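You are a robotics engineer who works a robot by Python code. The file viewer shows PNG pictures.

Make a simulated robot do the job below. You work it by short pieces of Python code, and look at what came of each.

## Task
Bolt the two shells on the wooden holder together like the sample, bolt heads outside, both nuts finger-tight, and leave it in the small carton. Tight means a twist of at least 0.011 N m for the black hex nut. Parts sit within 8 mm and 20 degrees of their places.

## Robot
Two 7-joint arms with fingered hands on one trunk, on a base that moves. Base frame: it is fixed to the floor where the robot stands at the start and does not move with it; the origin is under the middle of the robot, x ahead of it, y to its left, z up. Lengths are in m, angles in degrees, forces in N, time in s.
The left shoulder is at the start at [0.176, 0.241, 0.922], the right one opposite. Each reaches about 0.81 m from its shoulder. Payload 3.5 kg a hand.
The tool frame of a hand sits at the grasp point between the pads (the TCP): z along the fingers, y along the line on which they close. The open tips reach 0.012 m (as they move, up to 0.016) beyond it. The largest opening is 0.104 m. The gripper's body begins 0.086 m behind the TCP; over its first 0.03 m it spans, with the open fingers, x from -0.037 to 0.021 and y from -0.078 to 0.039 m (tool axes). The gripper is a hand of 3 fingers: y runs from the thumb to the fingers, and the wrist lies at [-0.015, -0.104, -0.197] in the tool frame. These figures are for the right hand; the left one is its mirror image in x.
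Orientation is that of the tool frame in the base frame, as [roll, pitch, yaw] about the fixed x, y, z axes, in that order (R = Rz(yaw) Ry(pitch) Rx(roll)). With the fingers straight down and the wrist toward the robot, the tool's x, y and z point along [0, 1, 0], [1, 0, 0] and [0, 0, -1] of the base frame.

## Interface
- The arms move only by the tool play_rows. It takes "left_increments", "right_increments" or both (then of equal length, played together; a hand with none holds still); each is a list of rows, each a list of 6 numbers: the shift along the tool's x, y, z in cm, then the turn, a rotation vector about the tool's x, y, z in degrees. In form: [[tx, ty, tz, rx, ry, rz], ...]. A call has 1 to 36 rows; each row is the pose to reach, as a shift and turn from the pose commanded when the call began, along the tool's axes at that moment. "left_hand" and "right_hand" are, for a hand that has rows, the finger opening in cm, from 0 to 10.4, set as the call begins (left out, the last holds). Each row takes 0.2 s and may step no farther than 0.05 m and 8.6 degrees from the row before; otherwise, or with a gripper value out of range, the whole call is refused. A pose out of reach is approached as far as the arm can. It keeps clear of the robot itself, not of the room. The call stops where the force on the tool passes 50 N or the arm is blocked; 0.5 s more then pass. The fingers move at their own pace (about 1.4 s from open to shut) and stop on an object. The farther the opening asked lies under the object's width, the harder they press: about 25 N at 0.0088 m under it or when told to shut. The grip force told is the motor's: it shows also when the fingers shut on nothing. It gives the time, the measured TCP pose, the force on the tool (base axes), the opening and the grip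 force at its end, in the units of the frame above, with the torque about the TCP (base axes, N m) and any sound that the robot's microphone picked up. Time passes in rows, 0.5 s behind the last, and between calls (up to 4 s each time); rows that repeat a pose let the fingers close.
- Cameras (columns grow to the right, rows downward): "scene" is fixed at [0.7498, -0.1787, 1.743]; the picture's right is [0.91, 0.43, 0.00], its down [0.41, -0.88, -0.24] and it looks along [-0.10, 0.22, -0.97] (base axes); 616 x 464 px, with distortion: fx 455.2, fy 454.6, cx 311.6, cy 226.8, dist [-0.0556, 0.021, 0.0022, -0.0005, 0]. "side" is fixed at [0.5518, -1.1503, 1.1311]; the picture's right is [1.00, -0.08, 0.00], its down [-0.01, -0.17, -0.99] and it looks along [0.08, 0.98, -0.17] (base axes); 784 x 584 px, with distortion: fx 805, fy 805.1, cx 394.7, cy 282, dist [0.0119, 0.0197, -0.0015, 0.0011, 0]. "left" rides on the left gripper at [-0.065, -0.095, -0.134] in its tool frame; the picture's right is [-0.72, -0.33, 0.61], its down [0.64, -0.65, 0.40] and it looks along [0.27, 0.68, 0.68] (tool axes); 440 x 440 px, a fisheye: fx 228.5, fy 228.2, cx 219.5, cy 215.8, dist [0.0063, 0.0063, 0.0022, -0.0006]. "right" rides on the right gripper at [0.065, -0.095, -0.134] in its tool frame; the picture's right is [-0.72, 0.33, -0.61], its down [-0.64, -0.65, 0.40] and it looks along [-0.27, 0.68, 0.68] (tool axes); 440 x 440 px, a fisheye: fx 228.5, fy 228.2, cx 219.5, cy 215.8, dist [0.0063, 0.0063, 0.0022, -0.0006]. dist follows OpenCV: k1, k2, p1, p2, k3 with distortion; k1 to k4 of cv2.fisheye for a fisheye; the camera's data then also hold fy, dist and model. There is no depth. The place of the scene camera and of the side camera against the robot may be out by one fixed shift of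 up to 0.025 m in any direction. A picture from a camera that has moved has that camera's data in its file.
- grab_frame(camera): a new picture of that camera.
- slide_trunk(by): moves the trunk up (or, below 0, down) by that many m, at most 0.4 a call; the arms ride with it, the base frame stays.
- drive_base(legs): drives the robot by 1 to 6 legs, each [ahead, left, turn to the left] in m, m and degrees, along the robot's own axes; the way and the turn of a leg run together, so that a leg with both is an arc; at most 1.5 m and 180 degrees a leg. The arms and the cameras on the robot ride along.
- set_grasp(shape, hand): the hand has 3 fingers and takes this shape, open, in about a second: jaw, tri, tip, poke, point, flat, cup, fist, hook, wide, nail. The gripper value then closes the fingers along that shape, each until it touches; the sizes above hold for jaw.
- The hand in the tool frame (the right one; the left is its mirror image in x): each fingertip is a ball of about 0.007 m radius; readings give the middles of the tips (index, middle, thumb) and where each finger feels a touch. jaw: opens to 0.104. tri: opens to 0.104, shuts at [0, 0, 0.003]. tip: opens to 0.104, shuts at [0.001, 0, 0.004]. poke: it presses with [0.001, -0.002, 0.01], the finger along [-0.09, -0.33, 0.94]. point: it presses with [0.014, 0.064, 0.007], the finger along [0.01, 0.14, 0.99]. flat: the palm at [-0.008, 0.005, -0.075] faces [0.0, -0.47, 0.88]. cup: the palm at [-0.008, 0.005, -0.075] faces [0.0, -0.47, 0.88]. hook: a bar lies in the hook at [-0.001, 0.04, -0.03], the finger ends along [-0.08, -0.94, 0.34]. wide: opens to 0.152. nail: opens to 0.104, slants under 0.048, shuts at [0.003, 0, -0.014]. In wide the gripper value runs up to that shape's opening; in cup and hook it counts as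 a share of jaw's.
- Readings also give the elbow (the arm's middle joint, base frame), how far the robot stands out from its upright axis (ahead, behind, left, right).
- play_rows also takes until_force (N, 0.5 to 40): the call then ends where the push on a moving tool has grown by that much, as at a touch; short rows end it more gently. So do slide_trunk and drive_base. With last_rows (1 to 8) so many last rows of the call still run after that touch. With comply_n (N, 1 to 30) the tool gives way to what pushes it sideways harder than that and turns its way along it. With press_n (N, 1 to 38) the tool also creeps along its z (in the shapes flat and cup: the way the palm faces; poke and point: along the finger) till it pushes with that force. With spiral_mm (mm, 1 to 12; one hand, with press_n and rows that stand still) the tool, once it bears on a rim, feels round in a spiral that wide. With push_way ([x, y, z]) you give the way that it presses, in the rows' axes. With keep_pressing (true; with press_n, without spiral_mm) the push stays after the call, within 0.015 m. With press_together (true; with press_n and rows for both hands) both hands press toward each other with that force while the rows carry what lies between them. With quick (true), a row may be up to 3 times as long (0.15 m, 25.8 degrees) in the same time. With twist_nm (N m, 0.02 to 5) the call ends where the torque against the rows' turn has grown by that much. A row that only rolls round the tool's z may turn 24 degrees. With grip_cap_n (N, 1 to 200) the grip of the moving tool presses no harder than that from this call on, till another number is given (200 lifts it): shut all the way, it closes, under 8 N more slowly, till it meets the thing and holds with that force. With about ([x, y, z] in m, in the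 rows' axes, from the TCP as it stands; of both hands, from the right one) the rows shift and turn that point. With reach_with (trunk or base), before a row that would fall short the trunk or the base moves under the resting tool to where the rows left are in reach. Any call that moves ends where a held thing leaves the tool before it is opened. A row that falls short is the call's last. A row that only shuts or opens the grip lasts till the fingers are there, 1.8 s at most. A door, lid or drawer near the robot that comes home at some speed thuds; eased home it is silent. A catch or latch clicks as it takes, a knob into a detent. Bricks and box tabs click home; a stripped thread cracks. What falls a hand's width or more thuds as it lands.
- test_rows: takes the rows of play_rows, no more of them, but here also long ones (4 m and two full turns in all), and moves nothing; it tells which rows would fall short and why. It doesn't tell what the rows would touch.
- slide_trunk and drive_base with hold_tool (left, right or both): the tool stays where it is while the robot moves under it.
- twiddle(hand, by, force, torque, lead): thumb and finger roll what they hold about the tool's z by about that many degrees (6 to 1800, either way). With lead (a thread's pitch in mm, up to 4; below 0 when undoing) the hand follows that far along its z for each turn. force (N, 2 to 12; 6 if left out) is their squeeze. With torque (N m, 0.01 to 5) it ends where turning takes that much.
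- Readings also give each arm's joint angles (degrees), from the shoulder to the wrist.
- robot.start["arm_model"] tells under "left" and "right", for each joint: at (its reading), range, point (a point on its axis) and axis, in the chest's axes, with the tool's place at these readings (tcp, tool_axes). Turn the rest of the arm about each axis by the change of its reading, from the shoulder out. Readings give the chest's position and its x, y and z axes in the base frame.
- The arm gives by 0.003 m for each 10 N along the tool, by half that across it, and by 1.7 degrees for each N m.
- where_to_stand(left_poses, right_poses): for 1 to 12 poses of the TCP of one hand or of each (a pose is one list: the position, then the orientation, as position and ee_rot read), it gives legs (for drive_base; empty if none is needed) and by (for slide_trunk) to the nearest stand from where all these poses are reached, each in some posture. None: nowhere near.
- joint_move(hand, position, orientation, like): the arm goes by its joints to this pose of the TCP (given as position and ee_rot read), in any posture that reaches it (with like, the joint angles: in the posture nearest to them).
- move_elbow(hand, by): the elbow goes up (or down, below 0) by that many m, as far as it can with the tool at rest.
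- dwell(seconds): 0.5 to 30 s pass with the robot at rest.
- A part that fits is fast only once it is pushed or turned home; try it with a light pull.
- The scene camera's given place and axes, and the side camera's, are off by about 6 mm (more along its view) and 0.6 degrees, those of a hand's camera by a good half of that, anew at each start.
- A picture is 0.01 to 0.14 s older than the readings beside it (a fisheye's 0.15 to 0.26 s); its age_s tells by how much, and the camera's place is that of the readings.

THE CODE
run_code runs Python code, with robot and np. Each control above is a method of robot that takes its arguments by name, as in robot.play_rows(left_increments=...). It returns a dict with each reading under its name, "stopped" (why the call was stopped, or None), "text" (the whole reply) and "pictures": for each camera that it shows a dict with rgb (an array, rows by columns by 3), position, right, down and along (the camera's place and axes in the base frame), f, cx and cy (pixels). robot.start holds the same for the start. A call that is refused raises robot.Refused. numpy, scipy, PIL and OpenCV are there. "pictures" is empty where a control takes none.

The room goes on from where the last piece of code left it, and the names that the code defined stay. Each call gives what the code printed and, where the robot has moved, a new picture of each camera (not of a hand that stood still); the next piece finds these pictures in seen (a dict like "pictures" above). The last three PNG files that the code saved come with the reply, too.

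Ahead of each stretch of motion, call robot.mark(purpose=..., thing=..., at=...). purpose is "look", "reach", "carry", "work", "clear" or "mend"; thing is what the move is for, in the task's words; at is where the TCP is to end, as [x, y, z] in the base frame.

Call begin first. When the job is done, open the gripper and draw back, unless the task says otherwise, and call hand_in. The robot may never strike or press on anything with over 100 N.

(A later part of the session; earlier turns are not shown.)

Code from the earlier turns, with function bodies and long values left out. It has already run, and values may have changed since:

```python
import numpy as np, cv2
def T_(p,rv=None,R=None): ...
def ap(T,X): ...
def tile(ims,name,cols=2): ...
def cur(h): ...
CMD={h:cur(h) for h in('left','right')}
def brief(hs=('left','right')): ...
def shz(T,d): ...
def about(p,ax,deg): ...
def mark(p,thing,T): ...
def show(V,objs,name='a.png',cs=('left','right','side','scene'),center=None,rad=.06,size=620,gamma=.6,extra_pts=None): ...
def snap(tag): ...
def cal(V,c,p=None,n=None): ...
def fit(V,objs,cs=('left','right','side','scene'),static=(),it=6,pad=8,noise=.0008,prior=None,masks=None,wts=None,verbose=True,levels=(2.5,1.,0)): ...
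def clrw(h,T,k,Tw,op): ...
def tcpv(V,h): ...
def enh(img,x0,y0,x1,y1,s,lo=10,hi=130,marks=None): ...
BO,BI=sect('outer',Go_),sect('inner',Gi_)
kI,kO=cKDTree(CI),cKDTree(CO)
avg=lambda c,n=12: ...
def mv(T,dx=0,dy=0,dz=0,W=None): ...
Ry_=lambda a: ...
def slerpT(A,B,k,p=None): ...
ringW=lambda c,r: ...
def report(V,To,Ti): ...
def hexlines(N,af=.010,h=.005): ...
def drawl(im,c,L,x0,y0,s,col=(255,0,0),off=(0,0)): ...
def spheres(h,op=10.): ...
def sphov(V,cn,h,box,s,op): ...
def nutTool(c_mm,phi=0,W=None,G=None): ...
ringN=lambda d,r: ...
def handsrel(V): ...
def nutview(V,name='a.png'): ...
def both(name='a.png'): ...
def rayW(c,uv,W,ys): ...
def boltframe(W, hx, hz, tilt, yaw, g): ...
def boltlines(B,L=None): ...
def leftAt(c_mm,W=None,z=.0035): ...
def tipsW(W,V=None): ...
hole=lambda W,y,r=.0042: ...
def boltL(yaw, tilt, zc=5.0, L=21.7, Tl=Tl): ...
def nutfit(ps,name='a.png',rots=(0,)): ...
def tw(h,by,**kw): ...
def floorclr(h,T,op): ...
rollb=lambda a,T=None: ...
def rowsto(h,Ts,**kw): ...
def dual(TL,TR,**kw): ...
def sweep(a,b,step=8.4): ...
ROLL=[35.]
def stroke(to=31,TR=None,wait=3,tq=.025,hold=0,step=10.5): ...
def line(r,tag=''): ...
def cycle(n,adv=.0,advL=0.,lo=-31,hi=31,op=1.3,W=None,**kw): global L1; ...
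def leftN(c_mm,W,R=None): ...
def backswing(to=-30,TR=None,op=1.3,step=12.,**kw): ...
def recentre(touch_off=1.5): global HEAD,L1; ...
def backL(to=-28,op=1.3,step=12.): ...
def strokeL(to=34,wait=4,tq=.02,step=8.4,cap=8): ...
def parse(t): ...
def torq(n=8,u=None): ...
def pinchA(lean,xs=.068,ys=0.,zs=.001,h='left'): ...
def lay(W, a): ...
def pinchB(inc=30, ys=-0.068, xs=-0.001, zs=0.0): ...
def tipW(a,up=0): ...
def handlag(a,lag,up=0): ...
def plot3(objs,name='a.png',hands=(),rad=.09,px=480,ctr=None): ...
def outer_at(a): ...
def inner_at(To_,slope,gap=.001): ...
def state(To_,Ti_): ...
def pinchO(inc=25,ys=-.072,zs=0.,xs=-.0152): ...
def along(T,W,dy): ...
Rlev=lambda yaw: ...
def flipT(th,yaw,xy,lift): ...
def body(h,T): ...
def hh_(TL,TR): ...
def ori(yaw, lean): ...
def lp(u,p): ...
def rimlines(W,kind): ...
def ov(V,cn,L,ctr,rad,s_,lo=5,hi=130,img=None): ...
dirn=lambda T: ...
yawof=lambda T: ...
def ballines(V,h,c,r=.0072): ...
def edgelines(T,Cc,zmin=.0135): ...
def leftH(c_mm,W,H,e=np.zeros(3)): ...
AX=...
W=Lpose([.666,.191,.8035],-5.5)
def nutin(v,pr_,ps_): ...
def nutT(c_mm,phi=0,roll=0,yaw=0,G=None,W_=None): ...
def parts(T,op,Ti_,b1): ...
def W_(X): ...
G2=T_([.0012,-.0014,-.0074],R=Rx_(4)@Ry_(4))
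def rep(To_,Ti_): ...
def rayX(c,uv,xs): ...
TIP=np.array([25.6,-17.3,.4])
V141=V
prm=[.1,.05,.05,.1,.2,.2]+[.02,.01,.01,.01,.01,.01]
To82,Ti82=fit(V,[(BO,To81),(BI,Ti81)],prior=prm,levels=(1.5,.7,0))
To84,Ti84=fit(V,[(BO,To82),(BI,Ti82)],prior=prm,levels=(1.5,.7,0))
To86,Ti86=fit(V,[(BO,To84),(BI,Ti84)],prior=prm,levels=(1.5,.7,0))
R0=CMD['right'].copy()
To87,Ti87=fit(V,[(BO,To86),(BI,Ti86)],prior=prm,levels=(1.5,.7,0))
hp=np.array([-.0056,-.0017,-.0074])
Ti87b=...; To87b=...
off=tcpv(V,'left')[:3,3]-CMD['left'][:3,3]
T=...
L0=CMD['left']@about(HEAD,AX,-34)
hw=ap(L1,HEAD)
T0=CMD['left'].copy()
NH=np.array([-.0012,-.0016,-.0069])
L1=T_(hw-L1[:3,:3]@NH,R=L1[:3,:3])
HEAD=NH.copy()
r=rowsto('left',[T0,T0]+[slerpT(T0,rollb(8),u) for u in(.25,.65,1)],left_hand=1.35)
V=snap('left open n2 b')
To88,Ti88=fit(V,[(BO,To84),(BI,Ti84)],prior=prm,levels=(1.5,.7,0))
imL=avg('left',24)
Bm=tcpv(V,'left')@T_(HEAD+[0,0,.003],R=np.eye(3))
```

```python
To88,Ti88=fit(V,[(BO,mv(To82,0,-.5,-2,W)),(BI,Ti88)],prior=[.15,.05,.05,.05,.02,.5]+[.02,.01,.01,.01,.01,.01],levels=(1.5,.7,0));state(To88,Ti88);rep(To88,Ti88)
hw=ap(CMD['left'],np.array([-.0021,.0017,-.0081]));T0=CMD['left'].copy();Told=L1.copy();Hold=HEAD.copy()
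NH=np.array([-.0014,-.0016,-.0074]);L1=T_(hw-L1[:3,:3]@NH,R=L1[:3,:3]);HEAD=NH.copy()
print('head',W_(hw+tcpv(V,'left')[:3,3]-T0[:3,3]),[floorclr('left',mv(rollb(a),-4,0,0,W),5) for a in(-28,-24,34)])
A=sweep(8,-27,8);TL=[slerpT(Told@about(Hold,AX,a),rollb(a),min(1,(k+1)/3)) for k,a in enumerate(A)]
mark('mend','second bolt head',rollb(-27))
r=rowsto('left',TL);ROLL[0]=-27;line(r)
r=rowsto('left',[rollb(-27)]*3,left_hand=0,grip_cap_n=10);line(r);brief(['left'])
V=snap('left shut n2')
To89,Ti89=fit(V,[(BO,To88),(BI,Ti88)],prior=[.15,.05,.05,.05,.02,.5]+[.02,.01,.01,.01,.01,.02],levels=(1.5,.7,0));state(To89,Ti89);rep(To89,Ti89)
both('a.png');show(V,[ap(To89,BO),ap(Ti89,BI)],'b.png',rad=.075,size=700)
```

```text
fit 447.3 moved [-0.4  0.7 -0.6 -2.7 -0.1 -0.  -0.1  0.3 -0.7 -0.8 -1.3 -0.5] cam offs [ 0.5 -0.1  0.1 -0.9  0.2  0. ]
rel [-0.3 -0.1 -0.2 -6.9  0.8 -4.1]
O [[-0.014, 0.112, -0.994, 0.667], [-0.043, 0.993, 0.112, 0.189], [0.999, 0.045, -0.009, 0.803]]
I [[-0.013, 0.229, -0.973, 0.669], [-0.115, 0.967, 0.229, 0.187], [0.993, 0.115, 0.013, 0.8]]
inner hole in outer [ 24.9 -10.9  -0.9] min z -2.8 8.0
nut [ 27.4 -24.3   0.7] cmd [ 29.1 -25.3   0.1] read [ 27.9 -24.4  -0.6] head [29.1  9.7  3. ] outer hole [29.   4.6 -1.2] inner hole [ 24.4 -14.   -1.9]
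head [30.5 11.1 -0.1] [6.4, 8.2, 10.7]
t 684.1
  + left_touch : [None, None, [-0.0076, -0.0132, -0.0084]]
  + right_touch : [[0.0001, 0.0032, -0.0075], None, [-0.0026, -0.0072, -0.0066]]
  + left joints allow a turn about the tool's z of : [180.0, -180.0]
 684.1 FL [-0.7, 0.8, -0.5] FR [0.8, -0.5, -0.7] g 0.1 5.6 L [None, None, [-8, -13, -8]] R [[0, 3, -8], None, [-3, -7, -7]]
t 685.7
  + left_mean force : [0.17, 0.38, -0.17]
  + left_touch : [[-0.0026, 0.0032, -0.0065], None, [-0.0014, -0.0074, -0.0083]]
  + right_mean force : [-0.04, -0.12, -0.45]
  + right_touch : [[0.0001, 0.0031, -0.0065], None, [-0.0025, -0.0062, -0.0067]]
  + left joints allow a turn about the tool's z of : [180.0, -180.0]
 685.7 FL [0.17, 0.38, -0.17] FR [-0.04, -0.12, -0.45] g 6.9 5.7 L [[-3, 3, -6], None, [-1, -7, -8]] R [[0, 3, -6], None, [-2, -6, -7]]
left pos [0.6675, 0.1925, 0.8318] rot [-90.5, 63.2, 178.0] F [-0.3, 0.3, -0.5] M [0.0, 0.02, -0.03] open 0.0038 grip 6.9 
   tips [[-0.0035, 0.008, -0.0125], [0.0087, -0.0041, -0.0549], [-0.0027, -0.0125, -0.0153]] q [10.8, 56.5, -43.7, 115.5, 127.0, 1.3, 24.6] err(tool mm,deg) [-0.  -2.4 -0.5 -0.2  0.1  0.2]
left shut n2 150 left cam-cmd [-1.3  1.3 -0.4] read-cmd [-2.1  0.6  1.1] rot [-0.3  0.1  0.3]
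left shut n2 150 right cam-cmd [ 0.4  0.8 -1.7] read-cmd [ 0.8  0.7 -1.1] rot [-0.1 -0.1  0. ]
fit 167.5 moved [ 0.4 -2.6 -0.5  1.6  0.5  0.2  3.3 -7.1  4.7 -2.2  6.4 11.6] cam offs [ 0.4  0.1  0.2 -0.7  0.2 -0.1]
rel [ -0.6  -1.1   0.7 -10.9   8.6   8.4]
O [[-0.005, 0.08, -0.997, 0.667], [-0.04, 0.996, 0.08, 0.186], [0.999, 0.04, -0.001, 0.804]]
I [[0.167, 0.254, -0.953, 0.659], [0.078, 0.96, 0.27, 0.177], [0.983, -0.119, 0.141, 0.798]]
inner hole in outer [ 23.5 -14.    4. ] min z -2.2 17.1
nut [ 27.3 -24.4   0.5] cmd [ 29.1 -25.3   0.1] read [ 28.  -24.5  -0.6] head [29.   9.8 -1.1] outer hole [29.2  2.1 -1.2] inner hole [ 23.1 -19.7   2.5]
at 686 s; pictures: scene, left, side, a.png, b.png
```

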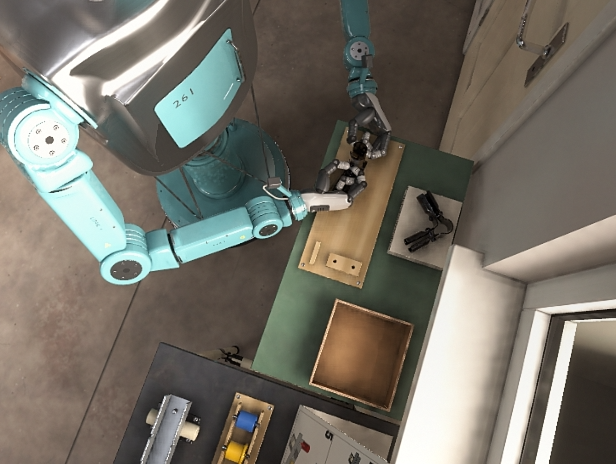

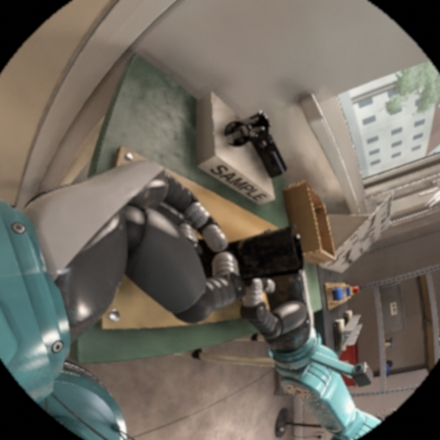

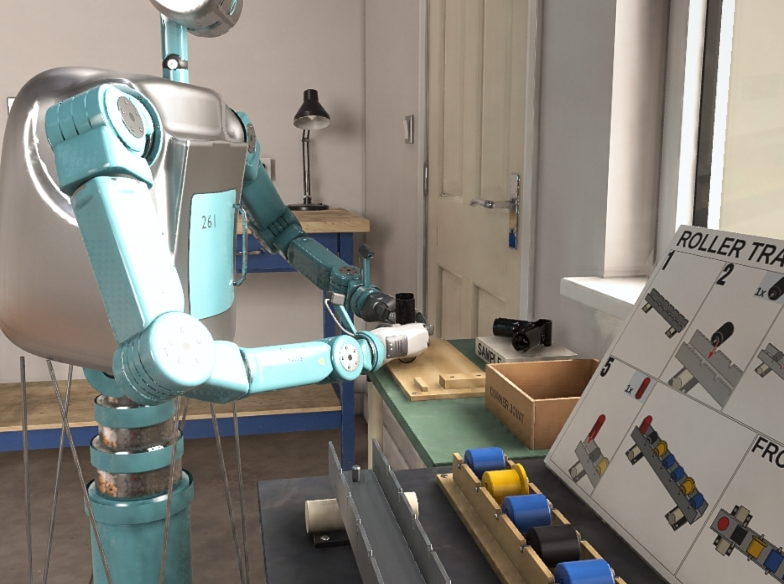

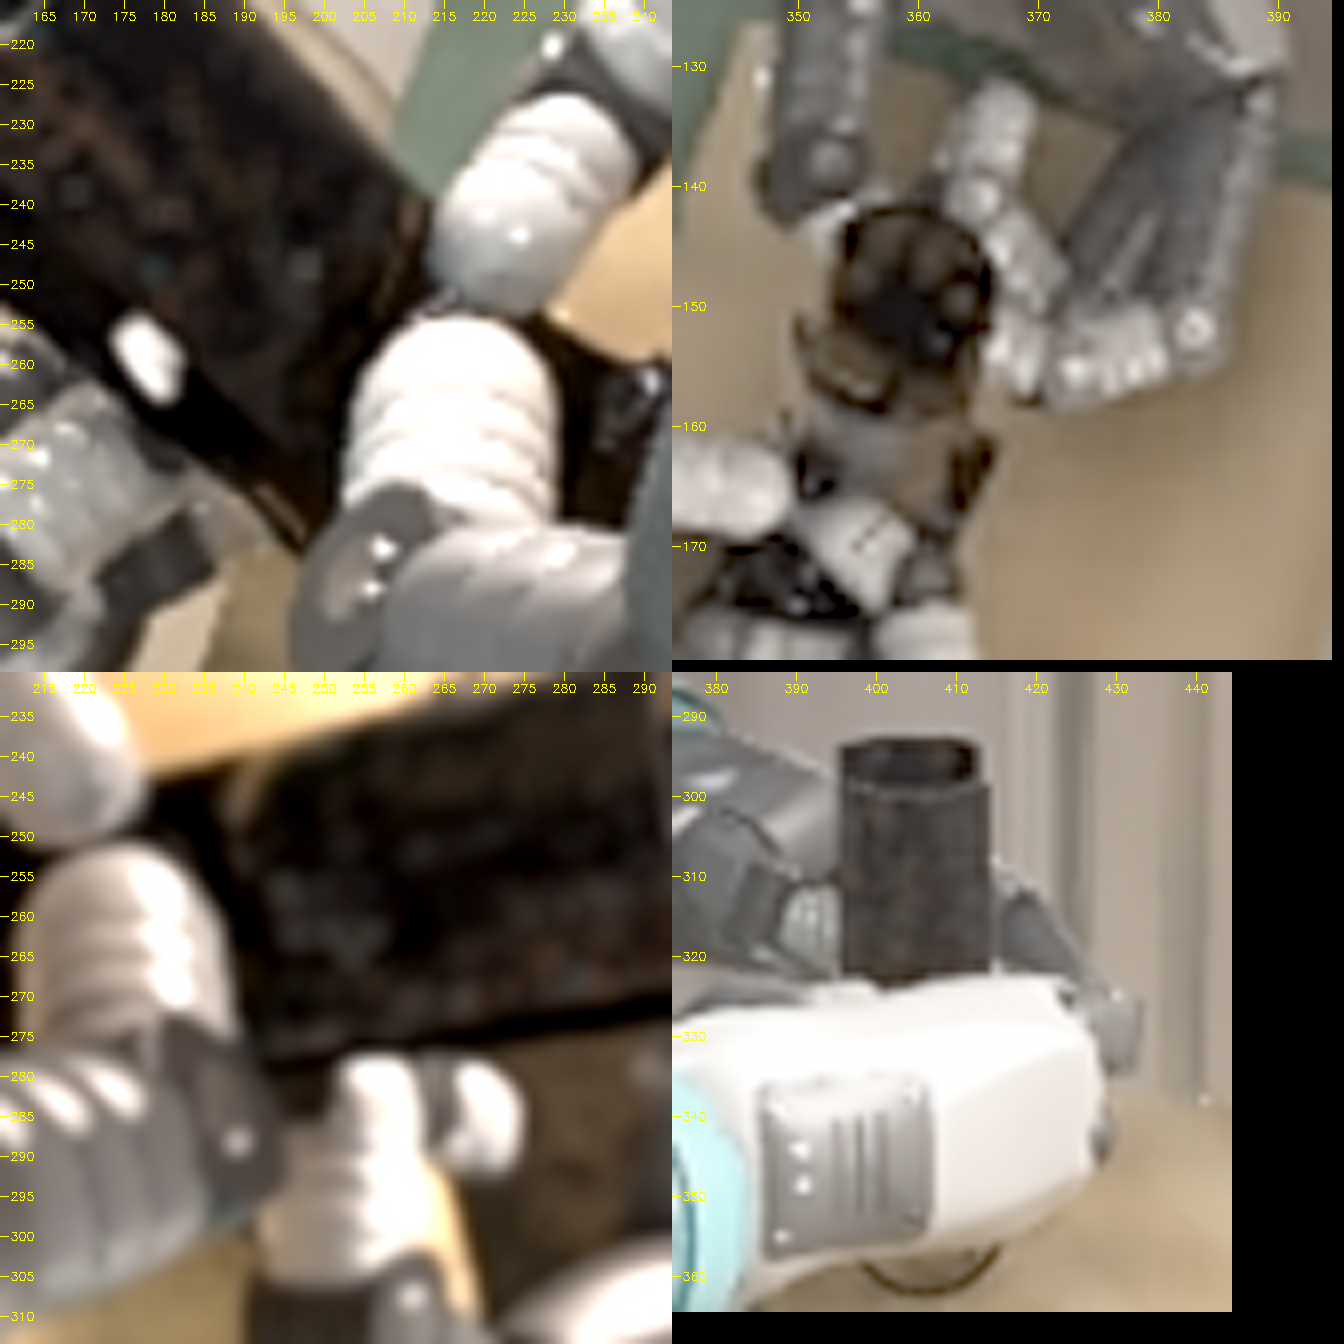

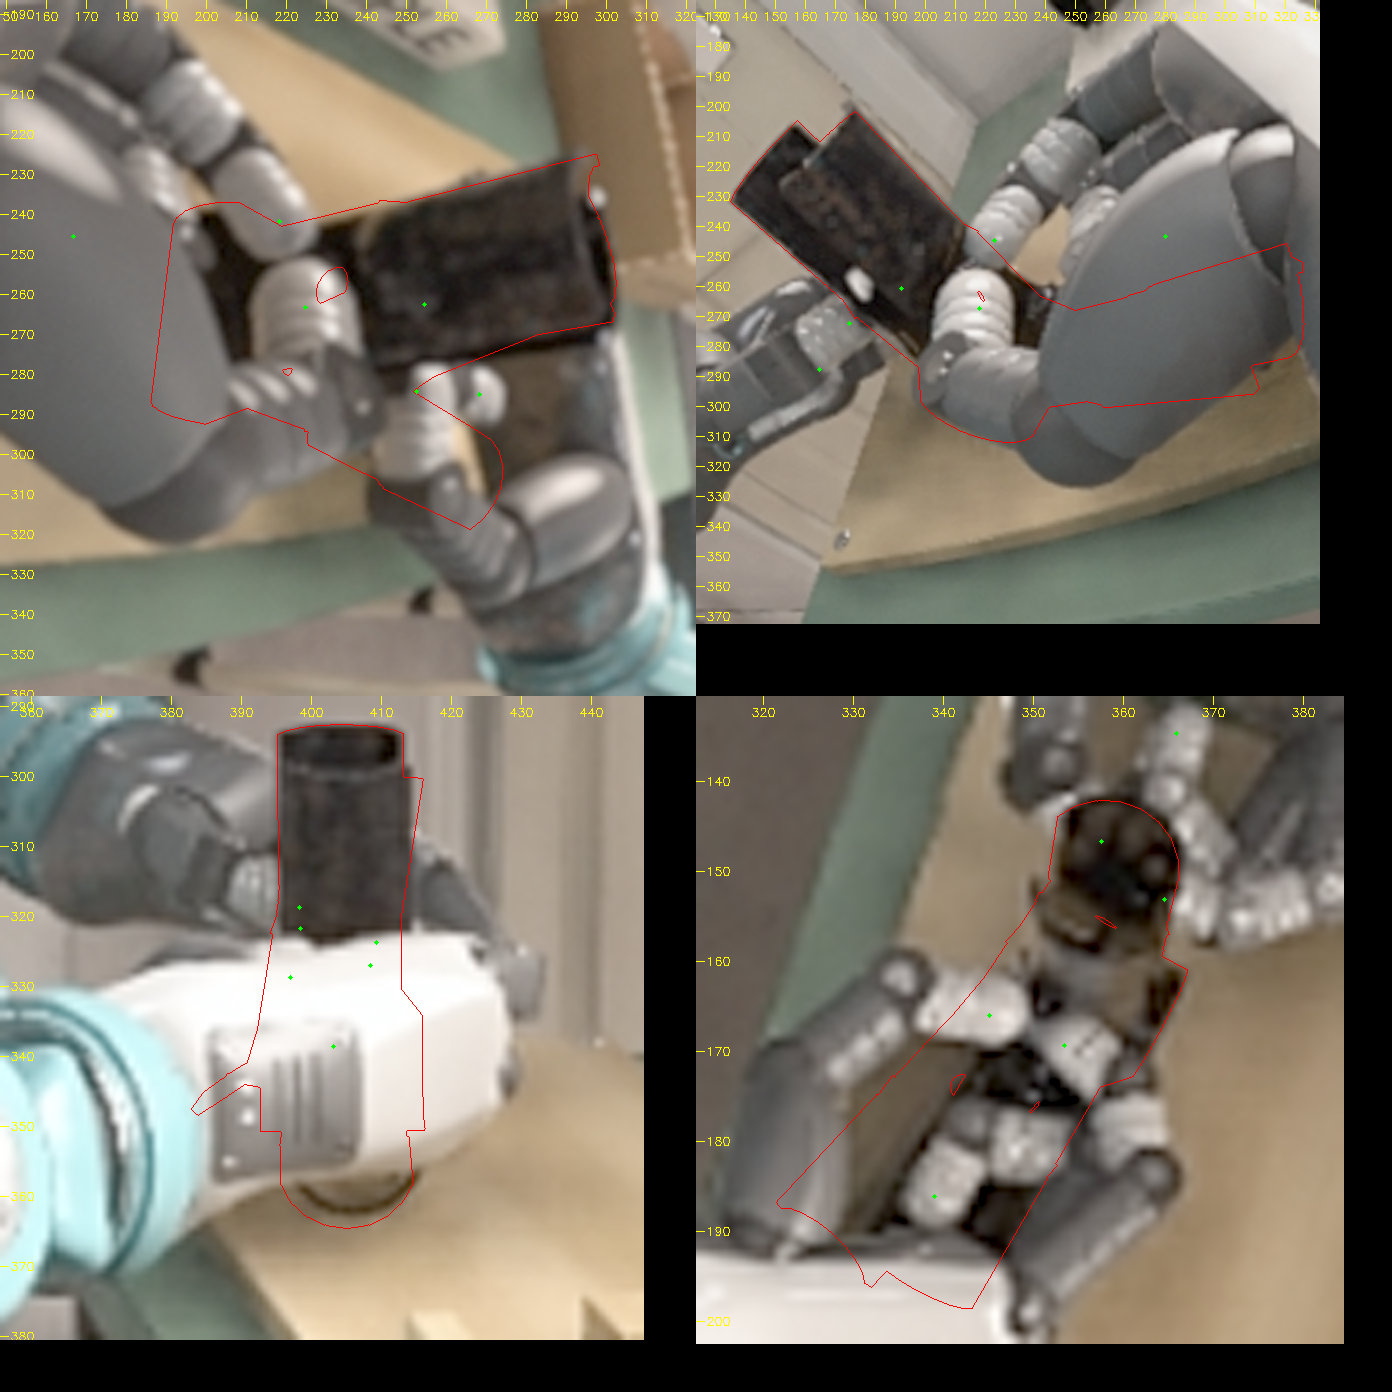

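```python
L0=L1.copy();L1=mv(L0,-3.6,0,0,W)
R0=CMD['right'].copy();A7=nutT([30.6,-44.5,-2.2],7,0)
us=[.05,.16,.33,.53,.72,.88,.97,1,1,1];ul=[.2,.45,.7,.9,1,1,1,1,1,1]
mark('mend','second bolt',rollb(-27))
r=dual([rollb(-27,slerpT(L0,L1,u)) for u in ul],[slerpT(R0,A7,u) for u in us]);line(r);brief()
V=snap('levelled')
prs=[.15,.05,.05,.1,.1,.5]+[.03,.02,.02,.06,.06,.15]
To90,Ti90=fit(V,[(BO,To89),(BI,mv(Ti88,0,-1,0,W))],prior=prs,levels=(1.5,.7,0));state(To90,Ti90);rep(To90,Ti90)
imR=avg('right',30);imC=avg('scene',20)
L=[hole(mv(Ti90,1.9,0,-.6,W),-.0084,.0035)]+hexlines(tcpv(V,'right')@G2)
tile(ov(V,'right',L,ap(W,np.array([.027,-.018,-1e-3])),22,15,0,70,imR)+ov(V,'scene',L,ap(W,TIP/1000),17,20,0,150,imC),'a.png',2);show(V,[ap(To90,BO),ap(Ti90,BI)],'b.png',rad=.075,size=700)
```

```text
687.8 FL [-0.54, -0.26, 0.27] FR [0.07, 0.39, -0.13] g 9.6 3.1 L [[-3, 3, -7], None, [-3, -6, -8]] R [[0, 3, -8], None, [2, -7, -8]]
left pos [0.6683, 0.1932, 0.8293] rot [-90.5, 63.2, 178.0] F [-0.1, 0.7, -0.2] M [0.0, 0.02, 0.01] open 0.0035 grip 9.6 
   tips [[-0.0055, 0.0067, -0.0134], [0.0088, -0.0029, -0.0595], [-0.0027, -0.0125, -0.0153]] q [10.0, 55.9, -42.8, 115.0, 126.6, 0.6, 24.4] err(tool mm,deg) [-1.4 -2.2 -1.2 -0.2  0.1  0.2]
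right pos [0.6663, 0.1541, 0.8301] rot [178.9, -83.1, 85.4] F [-0.4, 0.1, -0.5] M [0.01, 0.01, 0.0] open 0.0036 grip 3.1 
   tips [[0.0041, 0.0066, -0.0135], [-0.0084, -0.0031, -0.0544], [0.0015, -0.0125, -0.0148]] q [32.2, 25.7, -63.7, 97.0, 13.0, -0.3, 103.8] err(tool mm,deg) [-1.8  0.2  0.8 -0.2  0.1 -0.1]
levelled 151 left cam-cmd [-1.4  2.7  2.5] read-cmd [-1.3  1.3  2.2] rot [-0.3  0.2  0.2]
levelled 151 right cam-cmd [-0.2  0.6 -0.2] read-cmd [ 0.3  0.6 -1.9] rot [-0.1  0.1 -0.1]
fit 227.6 moved [ 0.4 -1.  -0.2  0.3 -0.3  0.5 -0.1 -0.3 -1.2  0.2  1.4 -2.6] cam offs [ 0.1 -0.   0.5 -0.3 -0.2 -0.9]
rel [-0.3  0.2 -0.2 -8.7  2.  -8. ]
O [[-0.01, 0.075, -0.997, 0.667], [-0.03, 0.997, 0.075, 0.185], [1.0, 0.03, -0.008, 0.804]]
I [[0.003, 0.225, -0.974, 0.669], [-0.172, 0.96, 0.221, 0.187], [0.985, 0.167, 0.041, 0.801]]
inner hole in outer [24.8 -9.3 -1.5] min z -1.2 4.6
nut [ 29.5 -44.2  -1.6] cmd [ 30.6 -44.5  -2.2] read [ 28.7 -43.9  -2.4] head [28.6 11.1 -0.6] outer hole [29.4  1.2 -1.2] inner hole [ 25.  -15.8  -3.1]
at 688 s; pictures: scene, right, side, a.png, b.png
```

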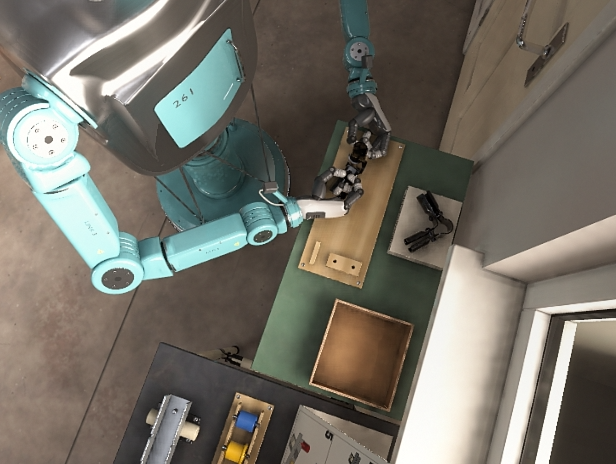

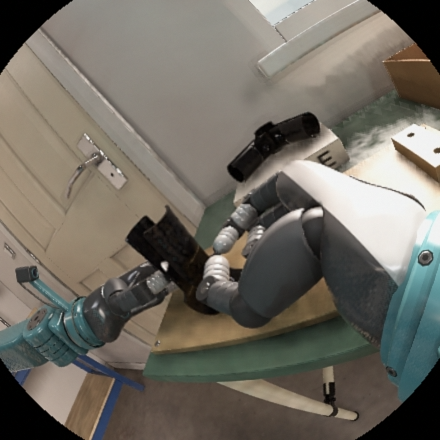

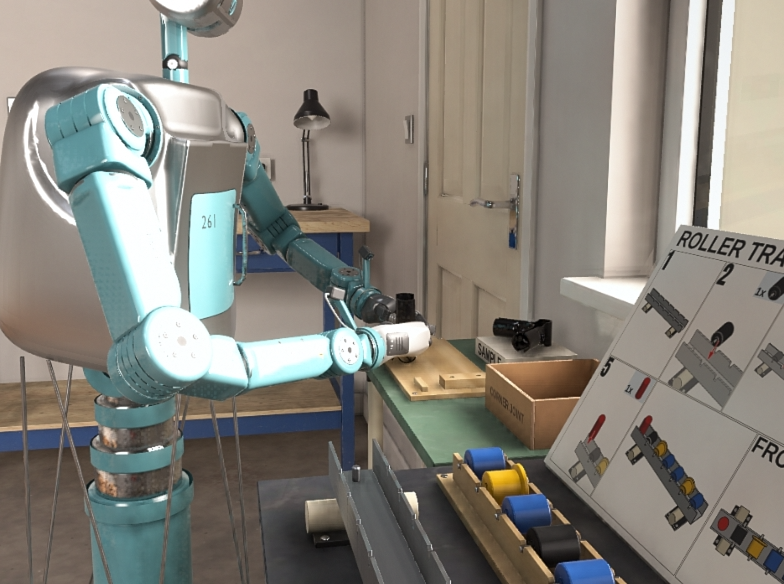

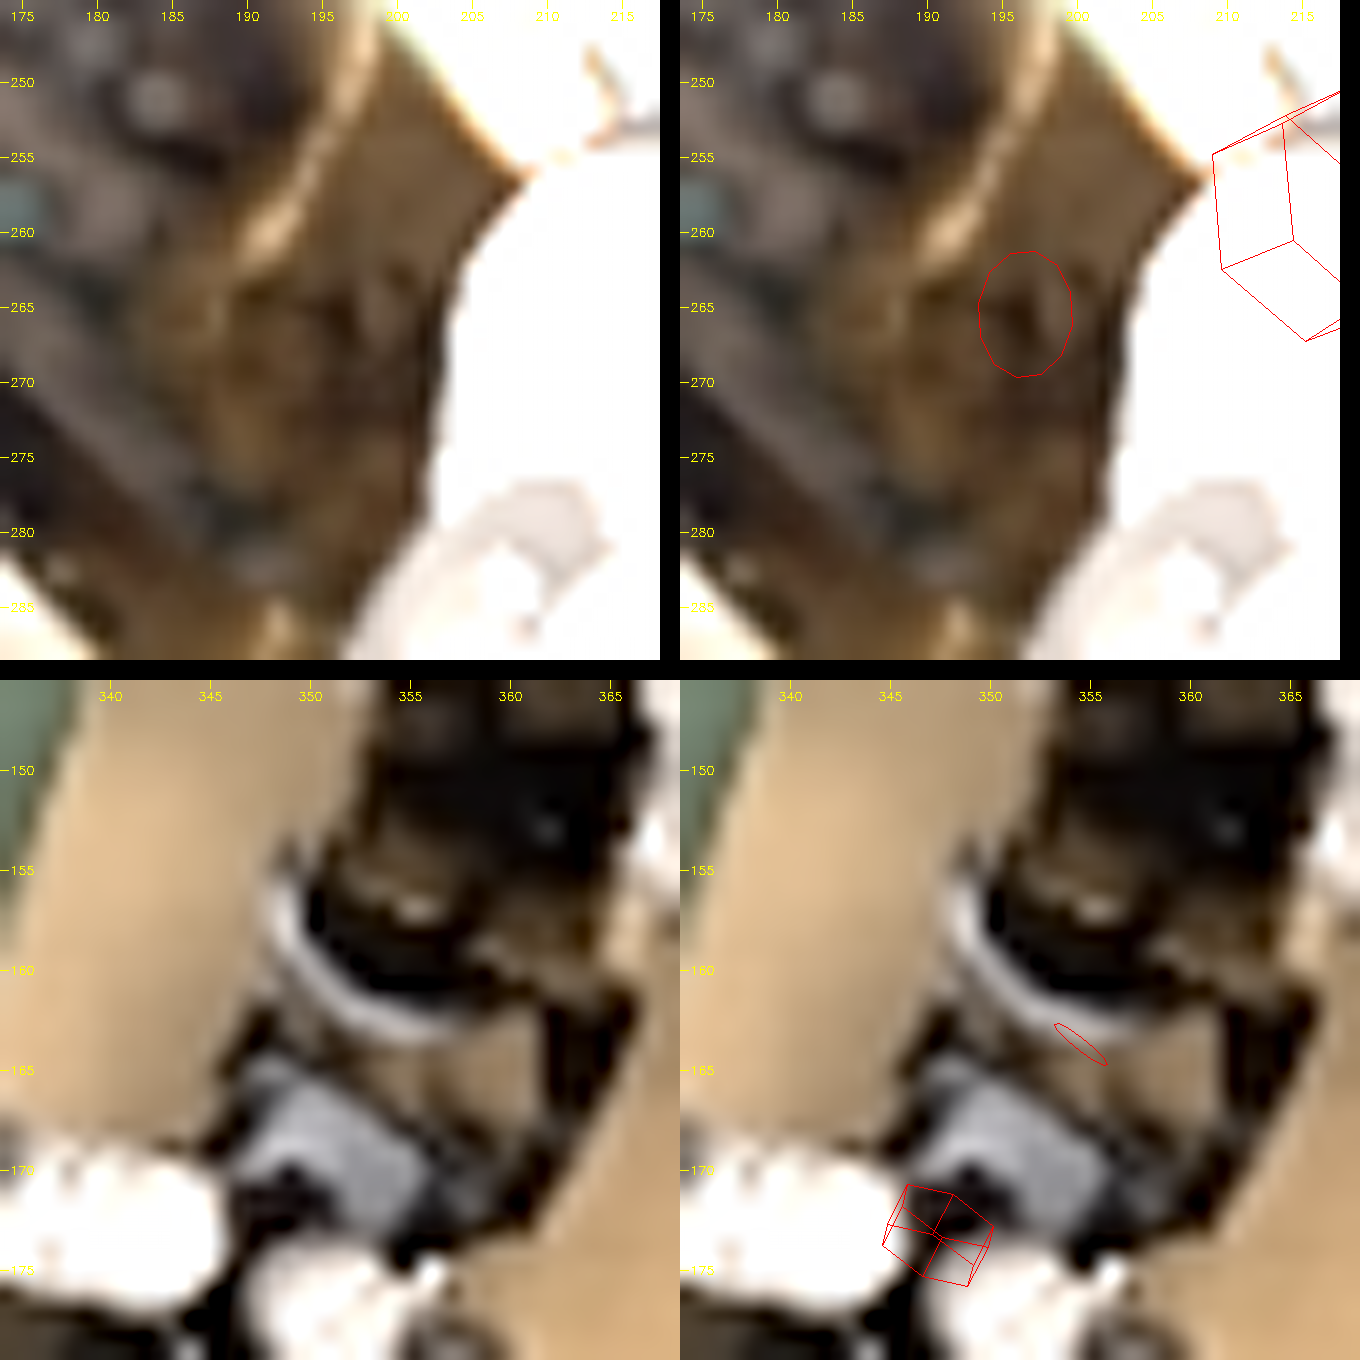

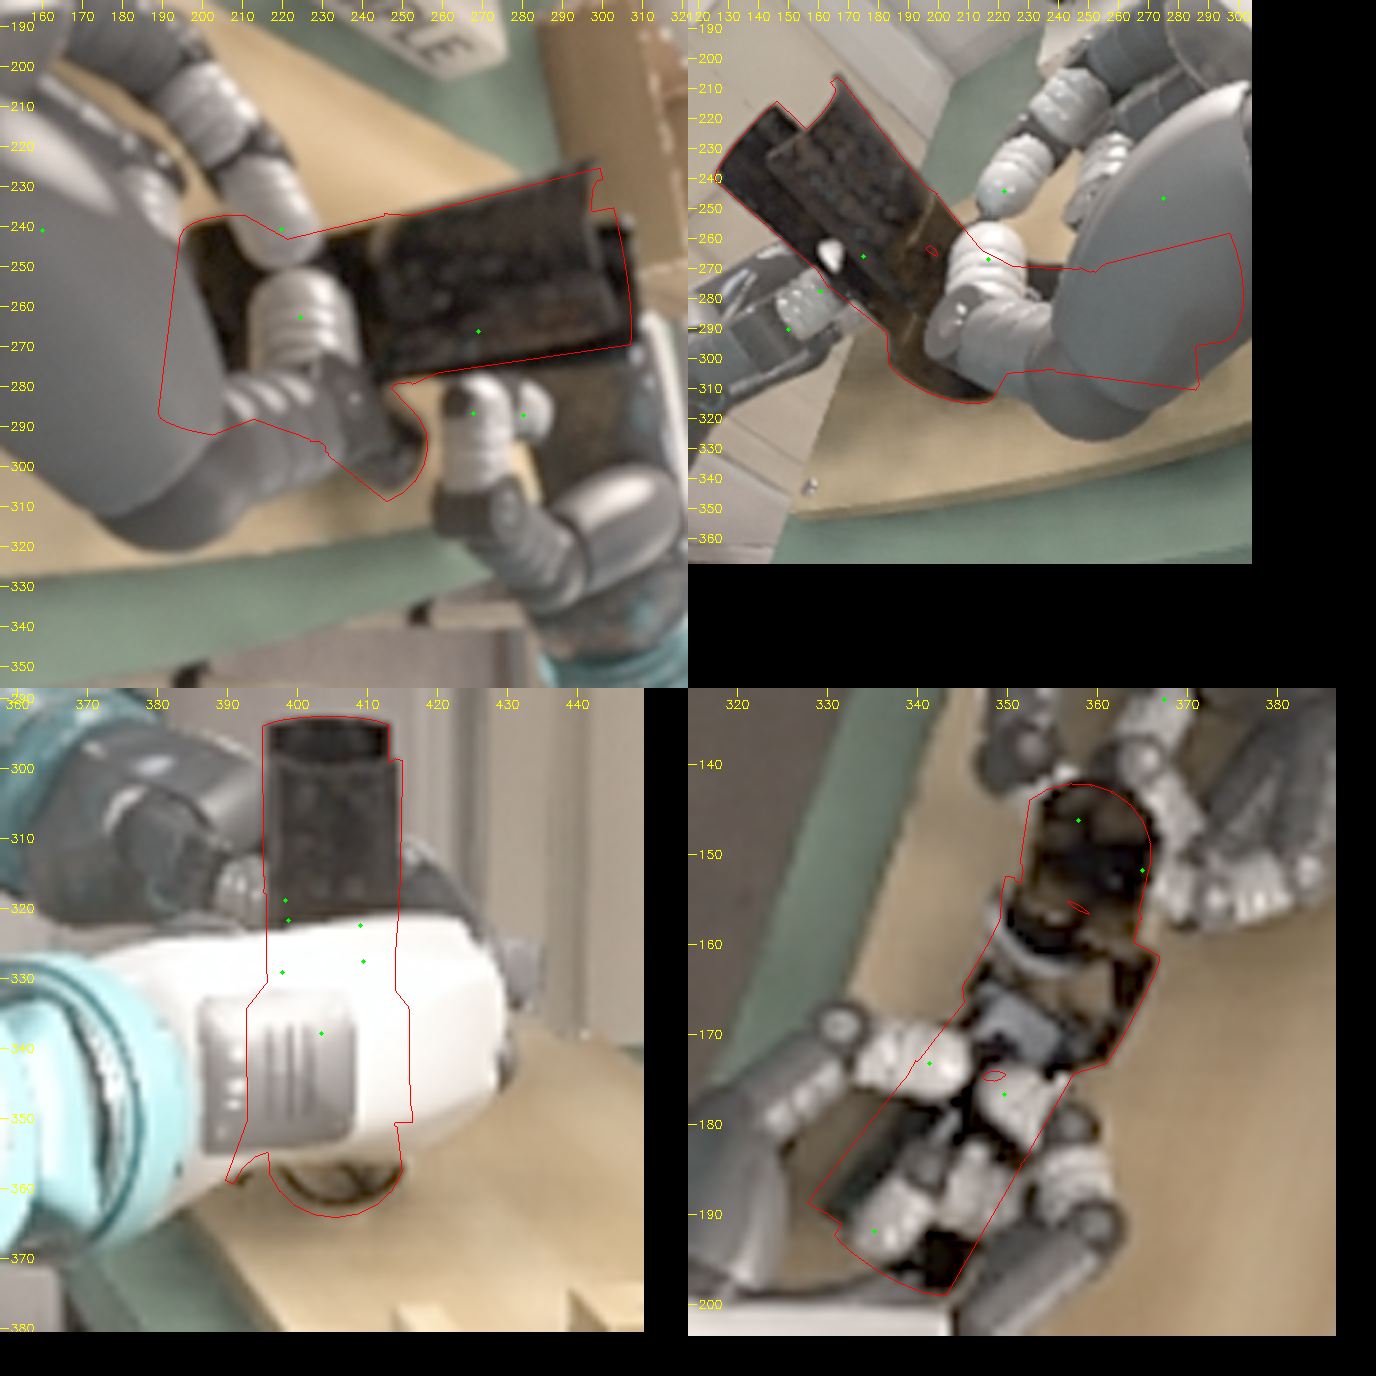

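```python
imR=avg('right',80);imL=avg('left',60);imC=avg('scene',40);cR=cal(V,'right')
print(rayW(cR,(198.5,266),W,[-15,-16.5,-18,-19.5]))
Bm=tcpv(V,'left')@T_(HEAD+[-.0015,0,.0045],R=np.eye(3));print('tip by left',W_(ap(Bm,np.array([0,0,.025]))))
tile([enh(imR,186,252,212,280,24,15,50),enh(cal(V141,'right')['rgb'],183,252,209,280,24,15,60)]+ov(V,'left',boltlines(Bm)[:2]+[hole(To90,.0089,.0035)],ap(tcpv(V,'left'),HEAD),22,14,0,60,imL),'a.png',2)
a=enh(imC,342,140,372,176,22,0,130);b=drawl(a.copy(),cal(V,'scene'),boltlines(Bm)+[hole(To90,.0079,.0035)]+rimlines(To90,'O')+rimlines(Ti90,'I'),342,140,22)
tile([a,b],'b.png',2)
```

```text
[[23.9, -15.0, -5.6], [24.7, -16.5, -4.6], [25.6, -18.0, -3.6], [26.4, -19.5, -2.6]]
tip by left [ 29.7 -18.2  -3.3]
at 688 s; pictures: a.png, b.png
```

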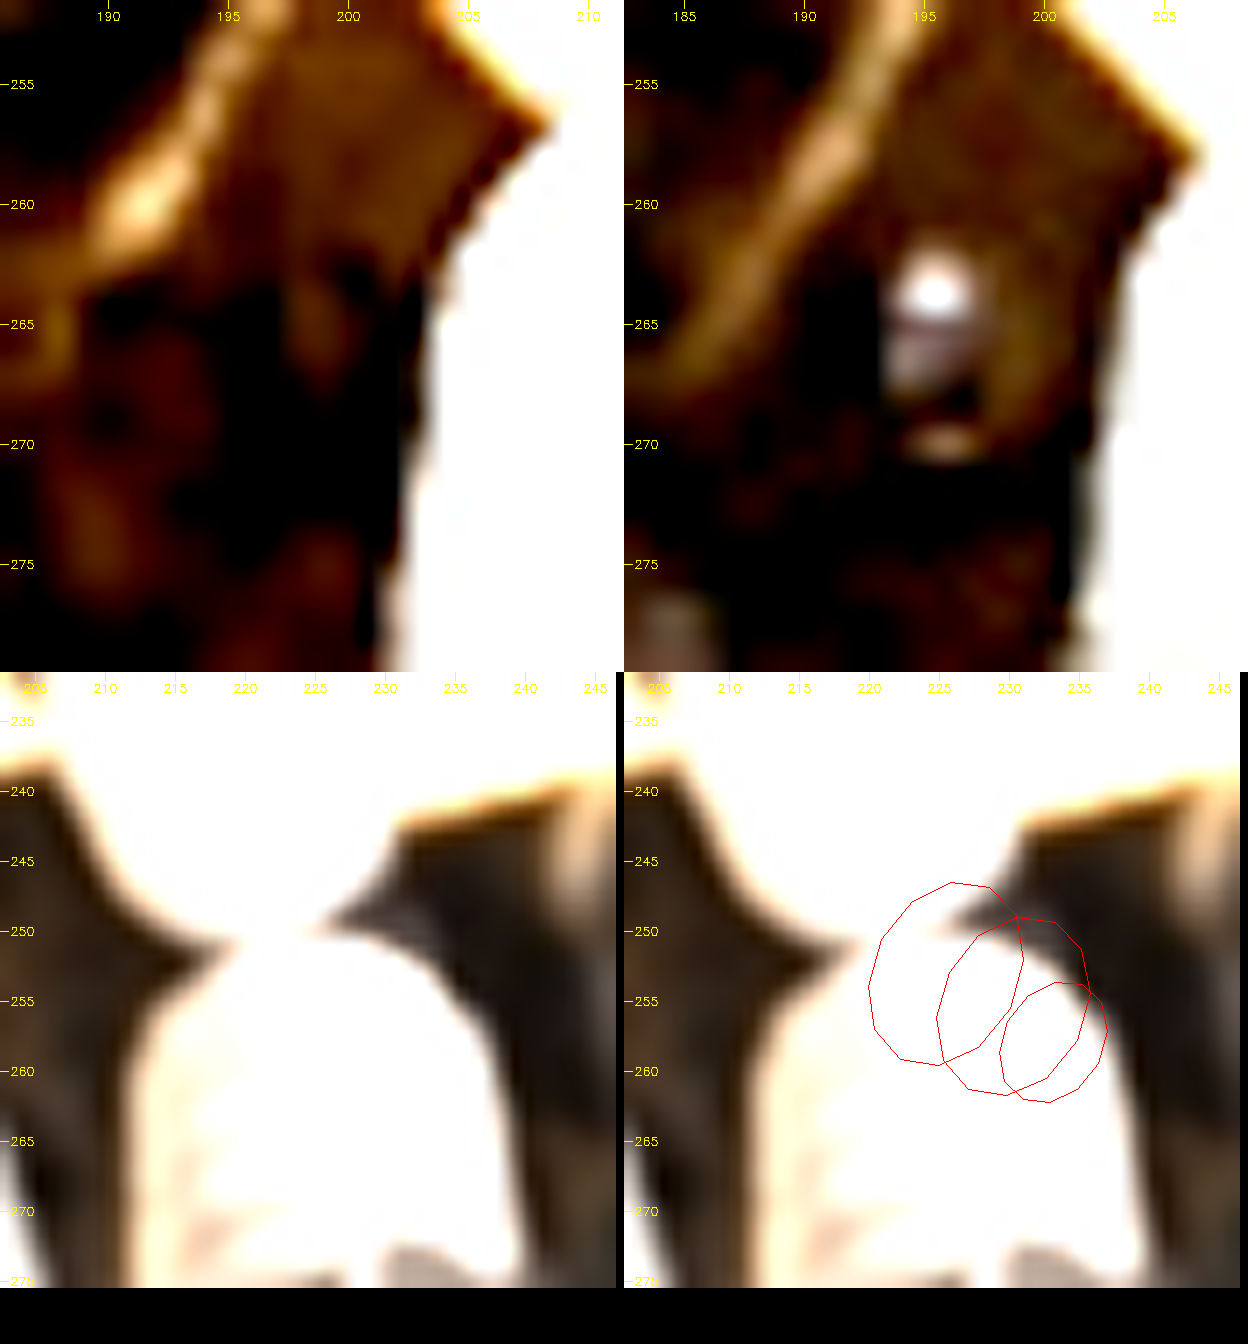

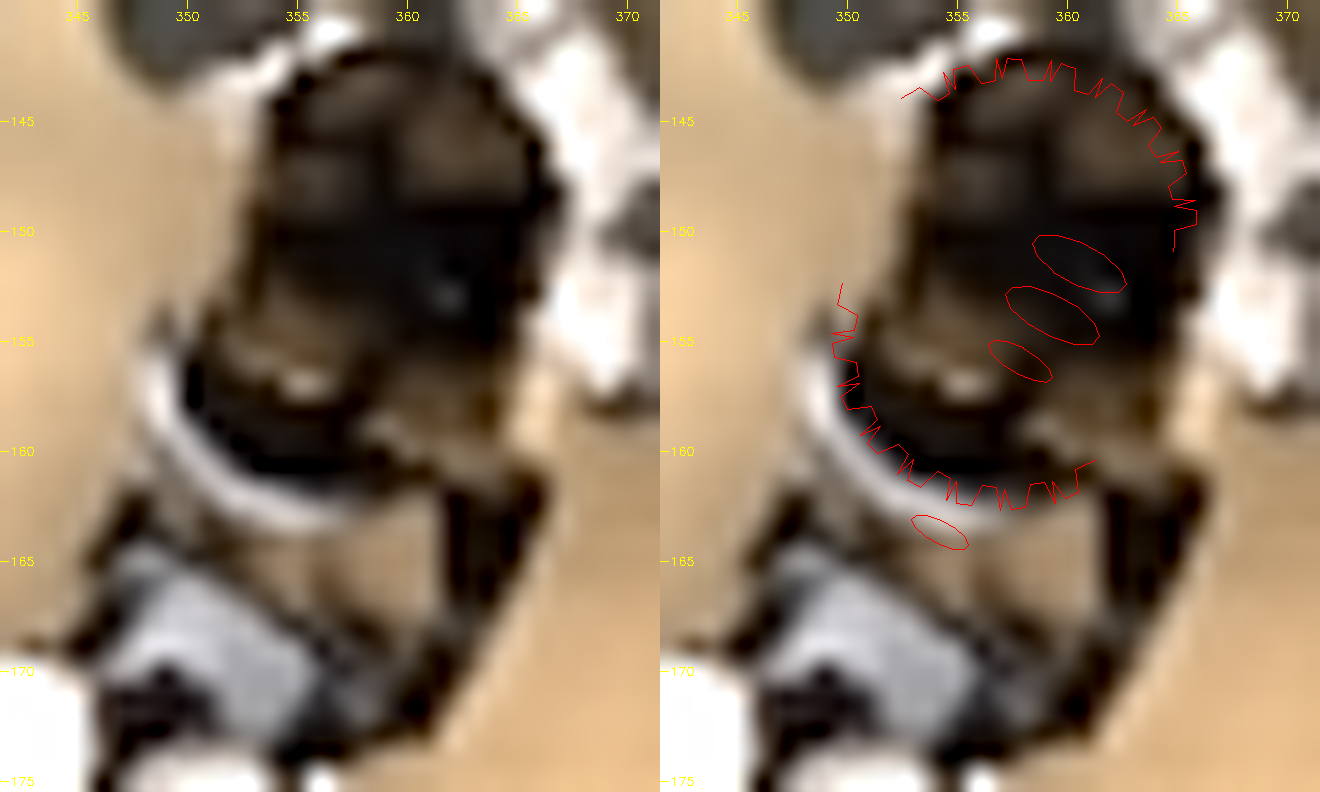

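```python
La=L1.copy();Lb=mv(La,3.6,0,.3,W);Lc=shz(Lb,[0,0,.0042])
TL=[rollb(-27,slerpT(La,Lb,u)) for u in(.35,.75,1)]+[rollb(a,slerpT(Lb,Lc,u)) for a,u in((-25,.15),(-21,.35),(-18,.55),(-20,.75),(-23,.9),(-24,1))]
mark('mend','second bolt',TL[-1])
r=rowsto('left',TL);L1=Lc;ROLL[0]=-24;line(r);brief(['left'])
V=snap('fed')
To91,Ti91=fit(V,[(BO,To90),(BI,Ti90)],prior=prs,levels=(1.5,.7,0));state(To91,Ti91);rep(To91,Ti91)
imR=avg('right',30);imC=avg('scene',20)
L=[hole(mv(Ti91,1.2,0,-.6,W),-.0094,.0035)]+hexlines(tcpv(V,'right')@G2)
tile(ov(V,'right',L,ap(W,np.array([.027,-.018,-1e-3])),22,15,0,70,imR)+ov(V,'scene',L,ap(W,TIP/1000),17,20,0,150,imC),'a.png',2)
```

```text
t 690.1
  + left_touch : [[-0.0029, 0.0027, -0.0064], None, [-0.0034, -0.007, -0.0084]]
  + right_touch : [[-0.0011, 0.0032, -0.0062], None, [-0.0008, -0.0069, -0.0082]]
  + left joints allow a turn about the tool's z of : [180.0, -180.0]
 690.1 FL [0.6, 0.4, 0.0] FR [0.6, 0.6, -0.5] g 7.5 3.4 L [[-3, 3, -6], None, [-3, -7, -8]] R [[-1, 3, -6], None, [-1, -7, -8]]
left pos [0.6678, 0.1894, 0.8323] rot [-90.5, 66.4, 178.0] F [0.6, 0.4, 0.0] M [0.02, 0.0, -0.02] open 0.0035 grip 7.5 
   tips [[-0.0045, 0.008, -0.0139], [0.0088, -0.0029, -0.0595], [-0.0027, -0.0109, -0.0156]] q [7.5, 53.4, -39.5, 114.9, 122.5, -0.3, 24.0] err(tool mm,deg) [-0.8 -2.  -1.6 -0.2  0.1  0.4]
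fed 152 left cam-cmd [-2.4  2.1  1.4] read-cmd [-1.4  1.7  1.6] rot [-0.3  0.2  0.4]
fed 152 right cam-cmd [-0.3  0.6 -0.3] read-cmd [ 0.1  0.6 -2. ] rot [-0.1  0.1 -0.1]
fit 180.9 moved [ 1.  -4.7 -0.1 -1.  -2.5  0.2  0.6 -3.4  0.9  2.6 -2.9  1.2] cam offs [ 0.7  0.2  1.1 -0.5 -0.2 -1.3]
rel [-0.4  0.3  0.1 -4.9  1.5 -6.5]
O [[-0.059, 0.096, -0.994, 0.668], [-0.022, 0.995, 0.097, 0.18], [0.998, 0.027, -0.057, 0.805]]
I [[-0.048, 0.174, -0.984, 0.667], [-0.138, 0.974, 0.179, 0.183], [0.989, 0.144, -0.023, 0.801]]
inner hole in outer [23.8 -7.7  0.7] min z -0.1 6.2
nut [ 29.  -44.1  -1.3] cmd [ 30.6 -44.5  -2.2] read [ 28.6 -43.9  -2.2] head [31.7  6.6 -0.2] outer hole [30.1 -3.4 -1. ] inner hole [ 24.7 -18.8  -0.6]
at 690 s; pictures: scene, left, side, a.png
```

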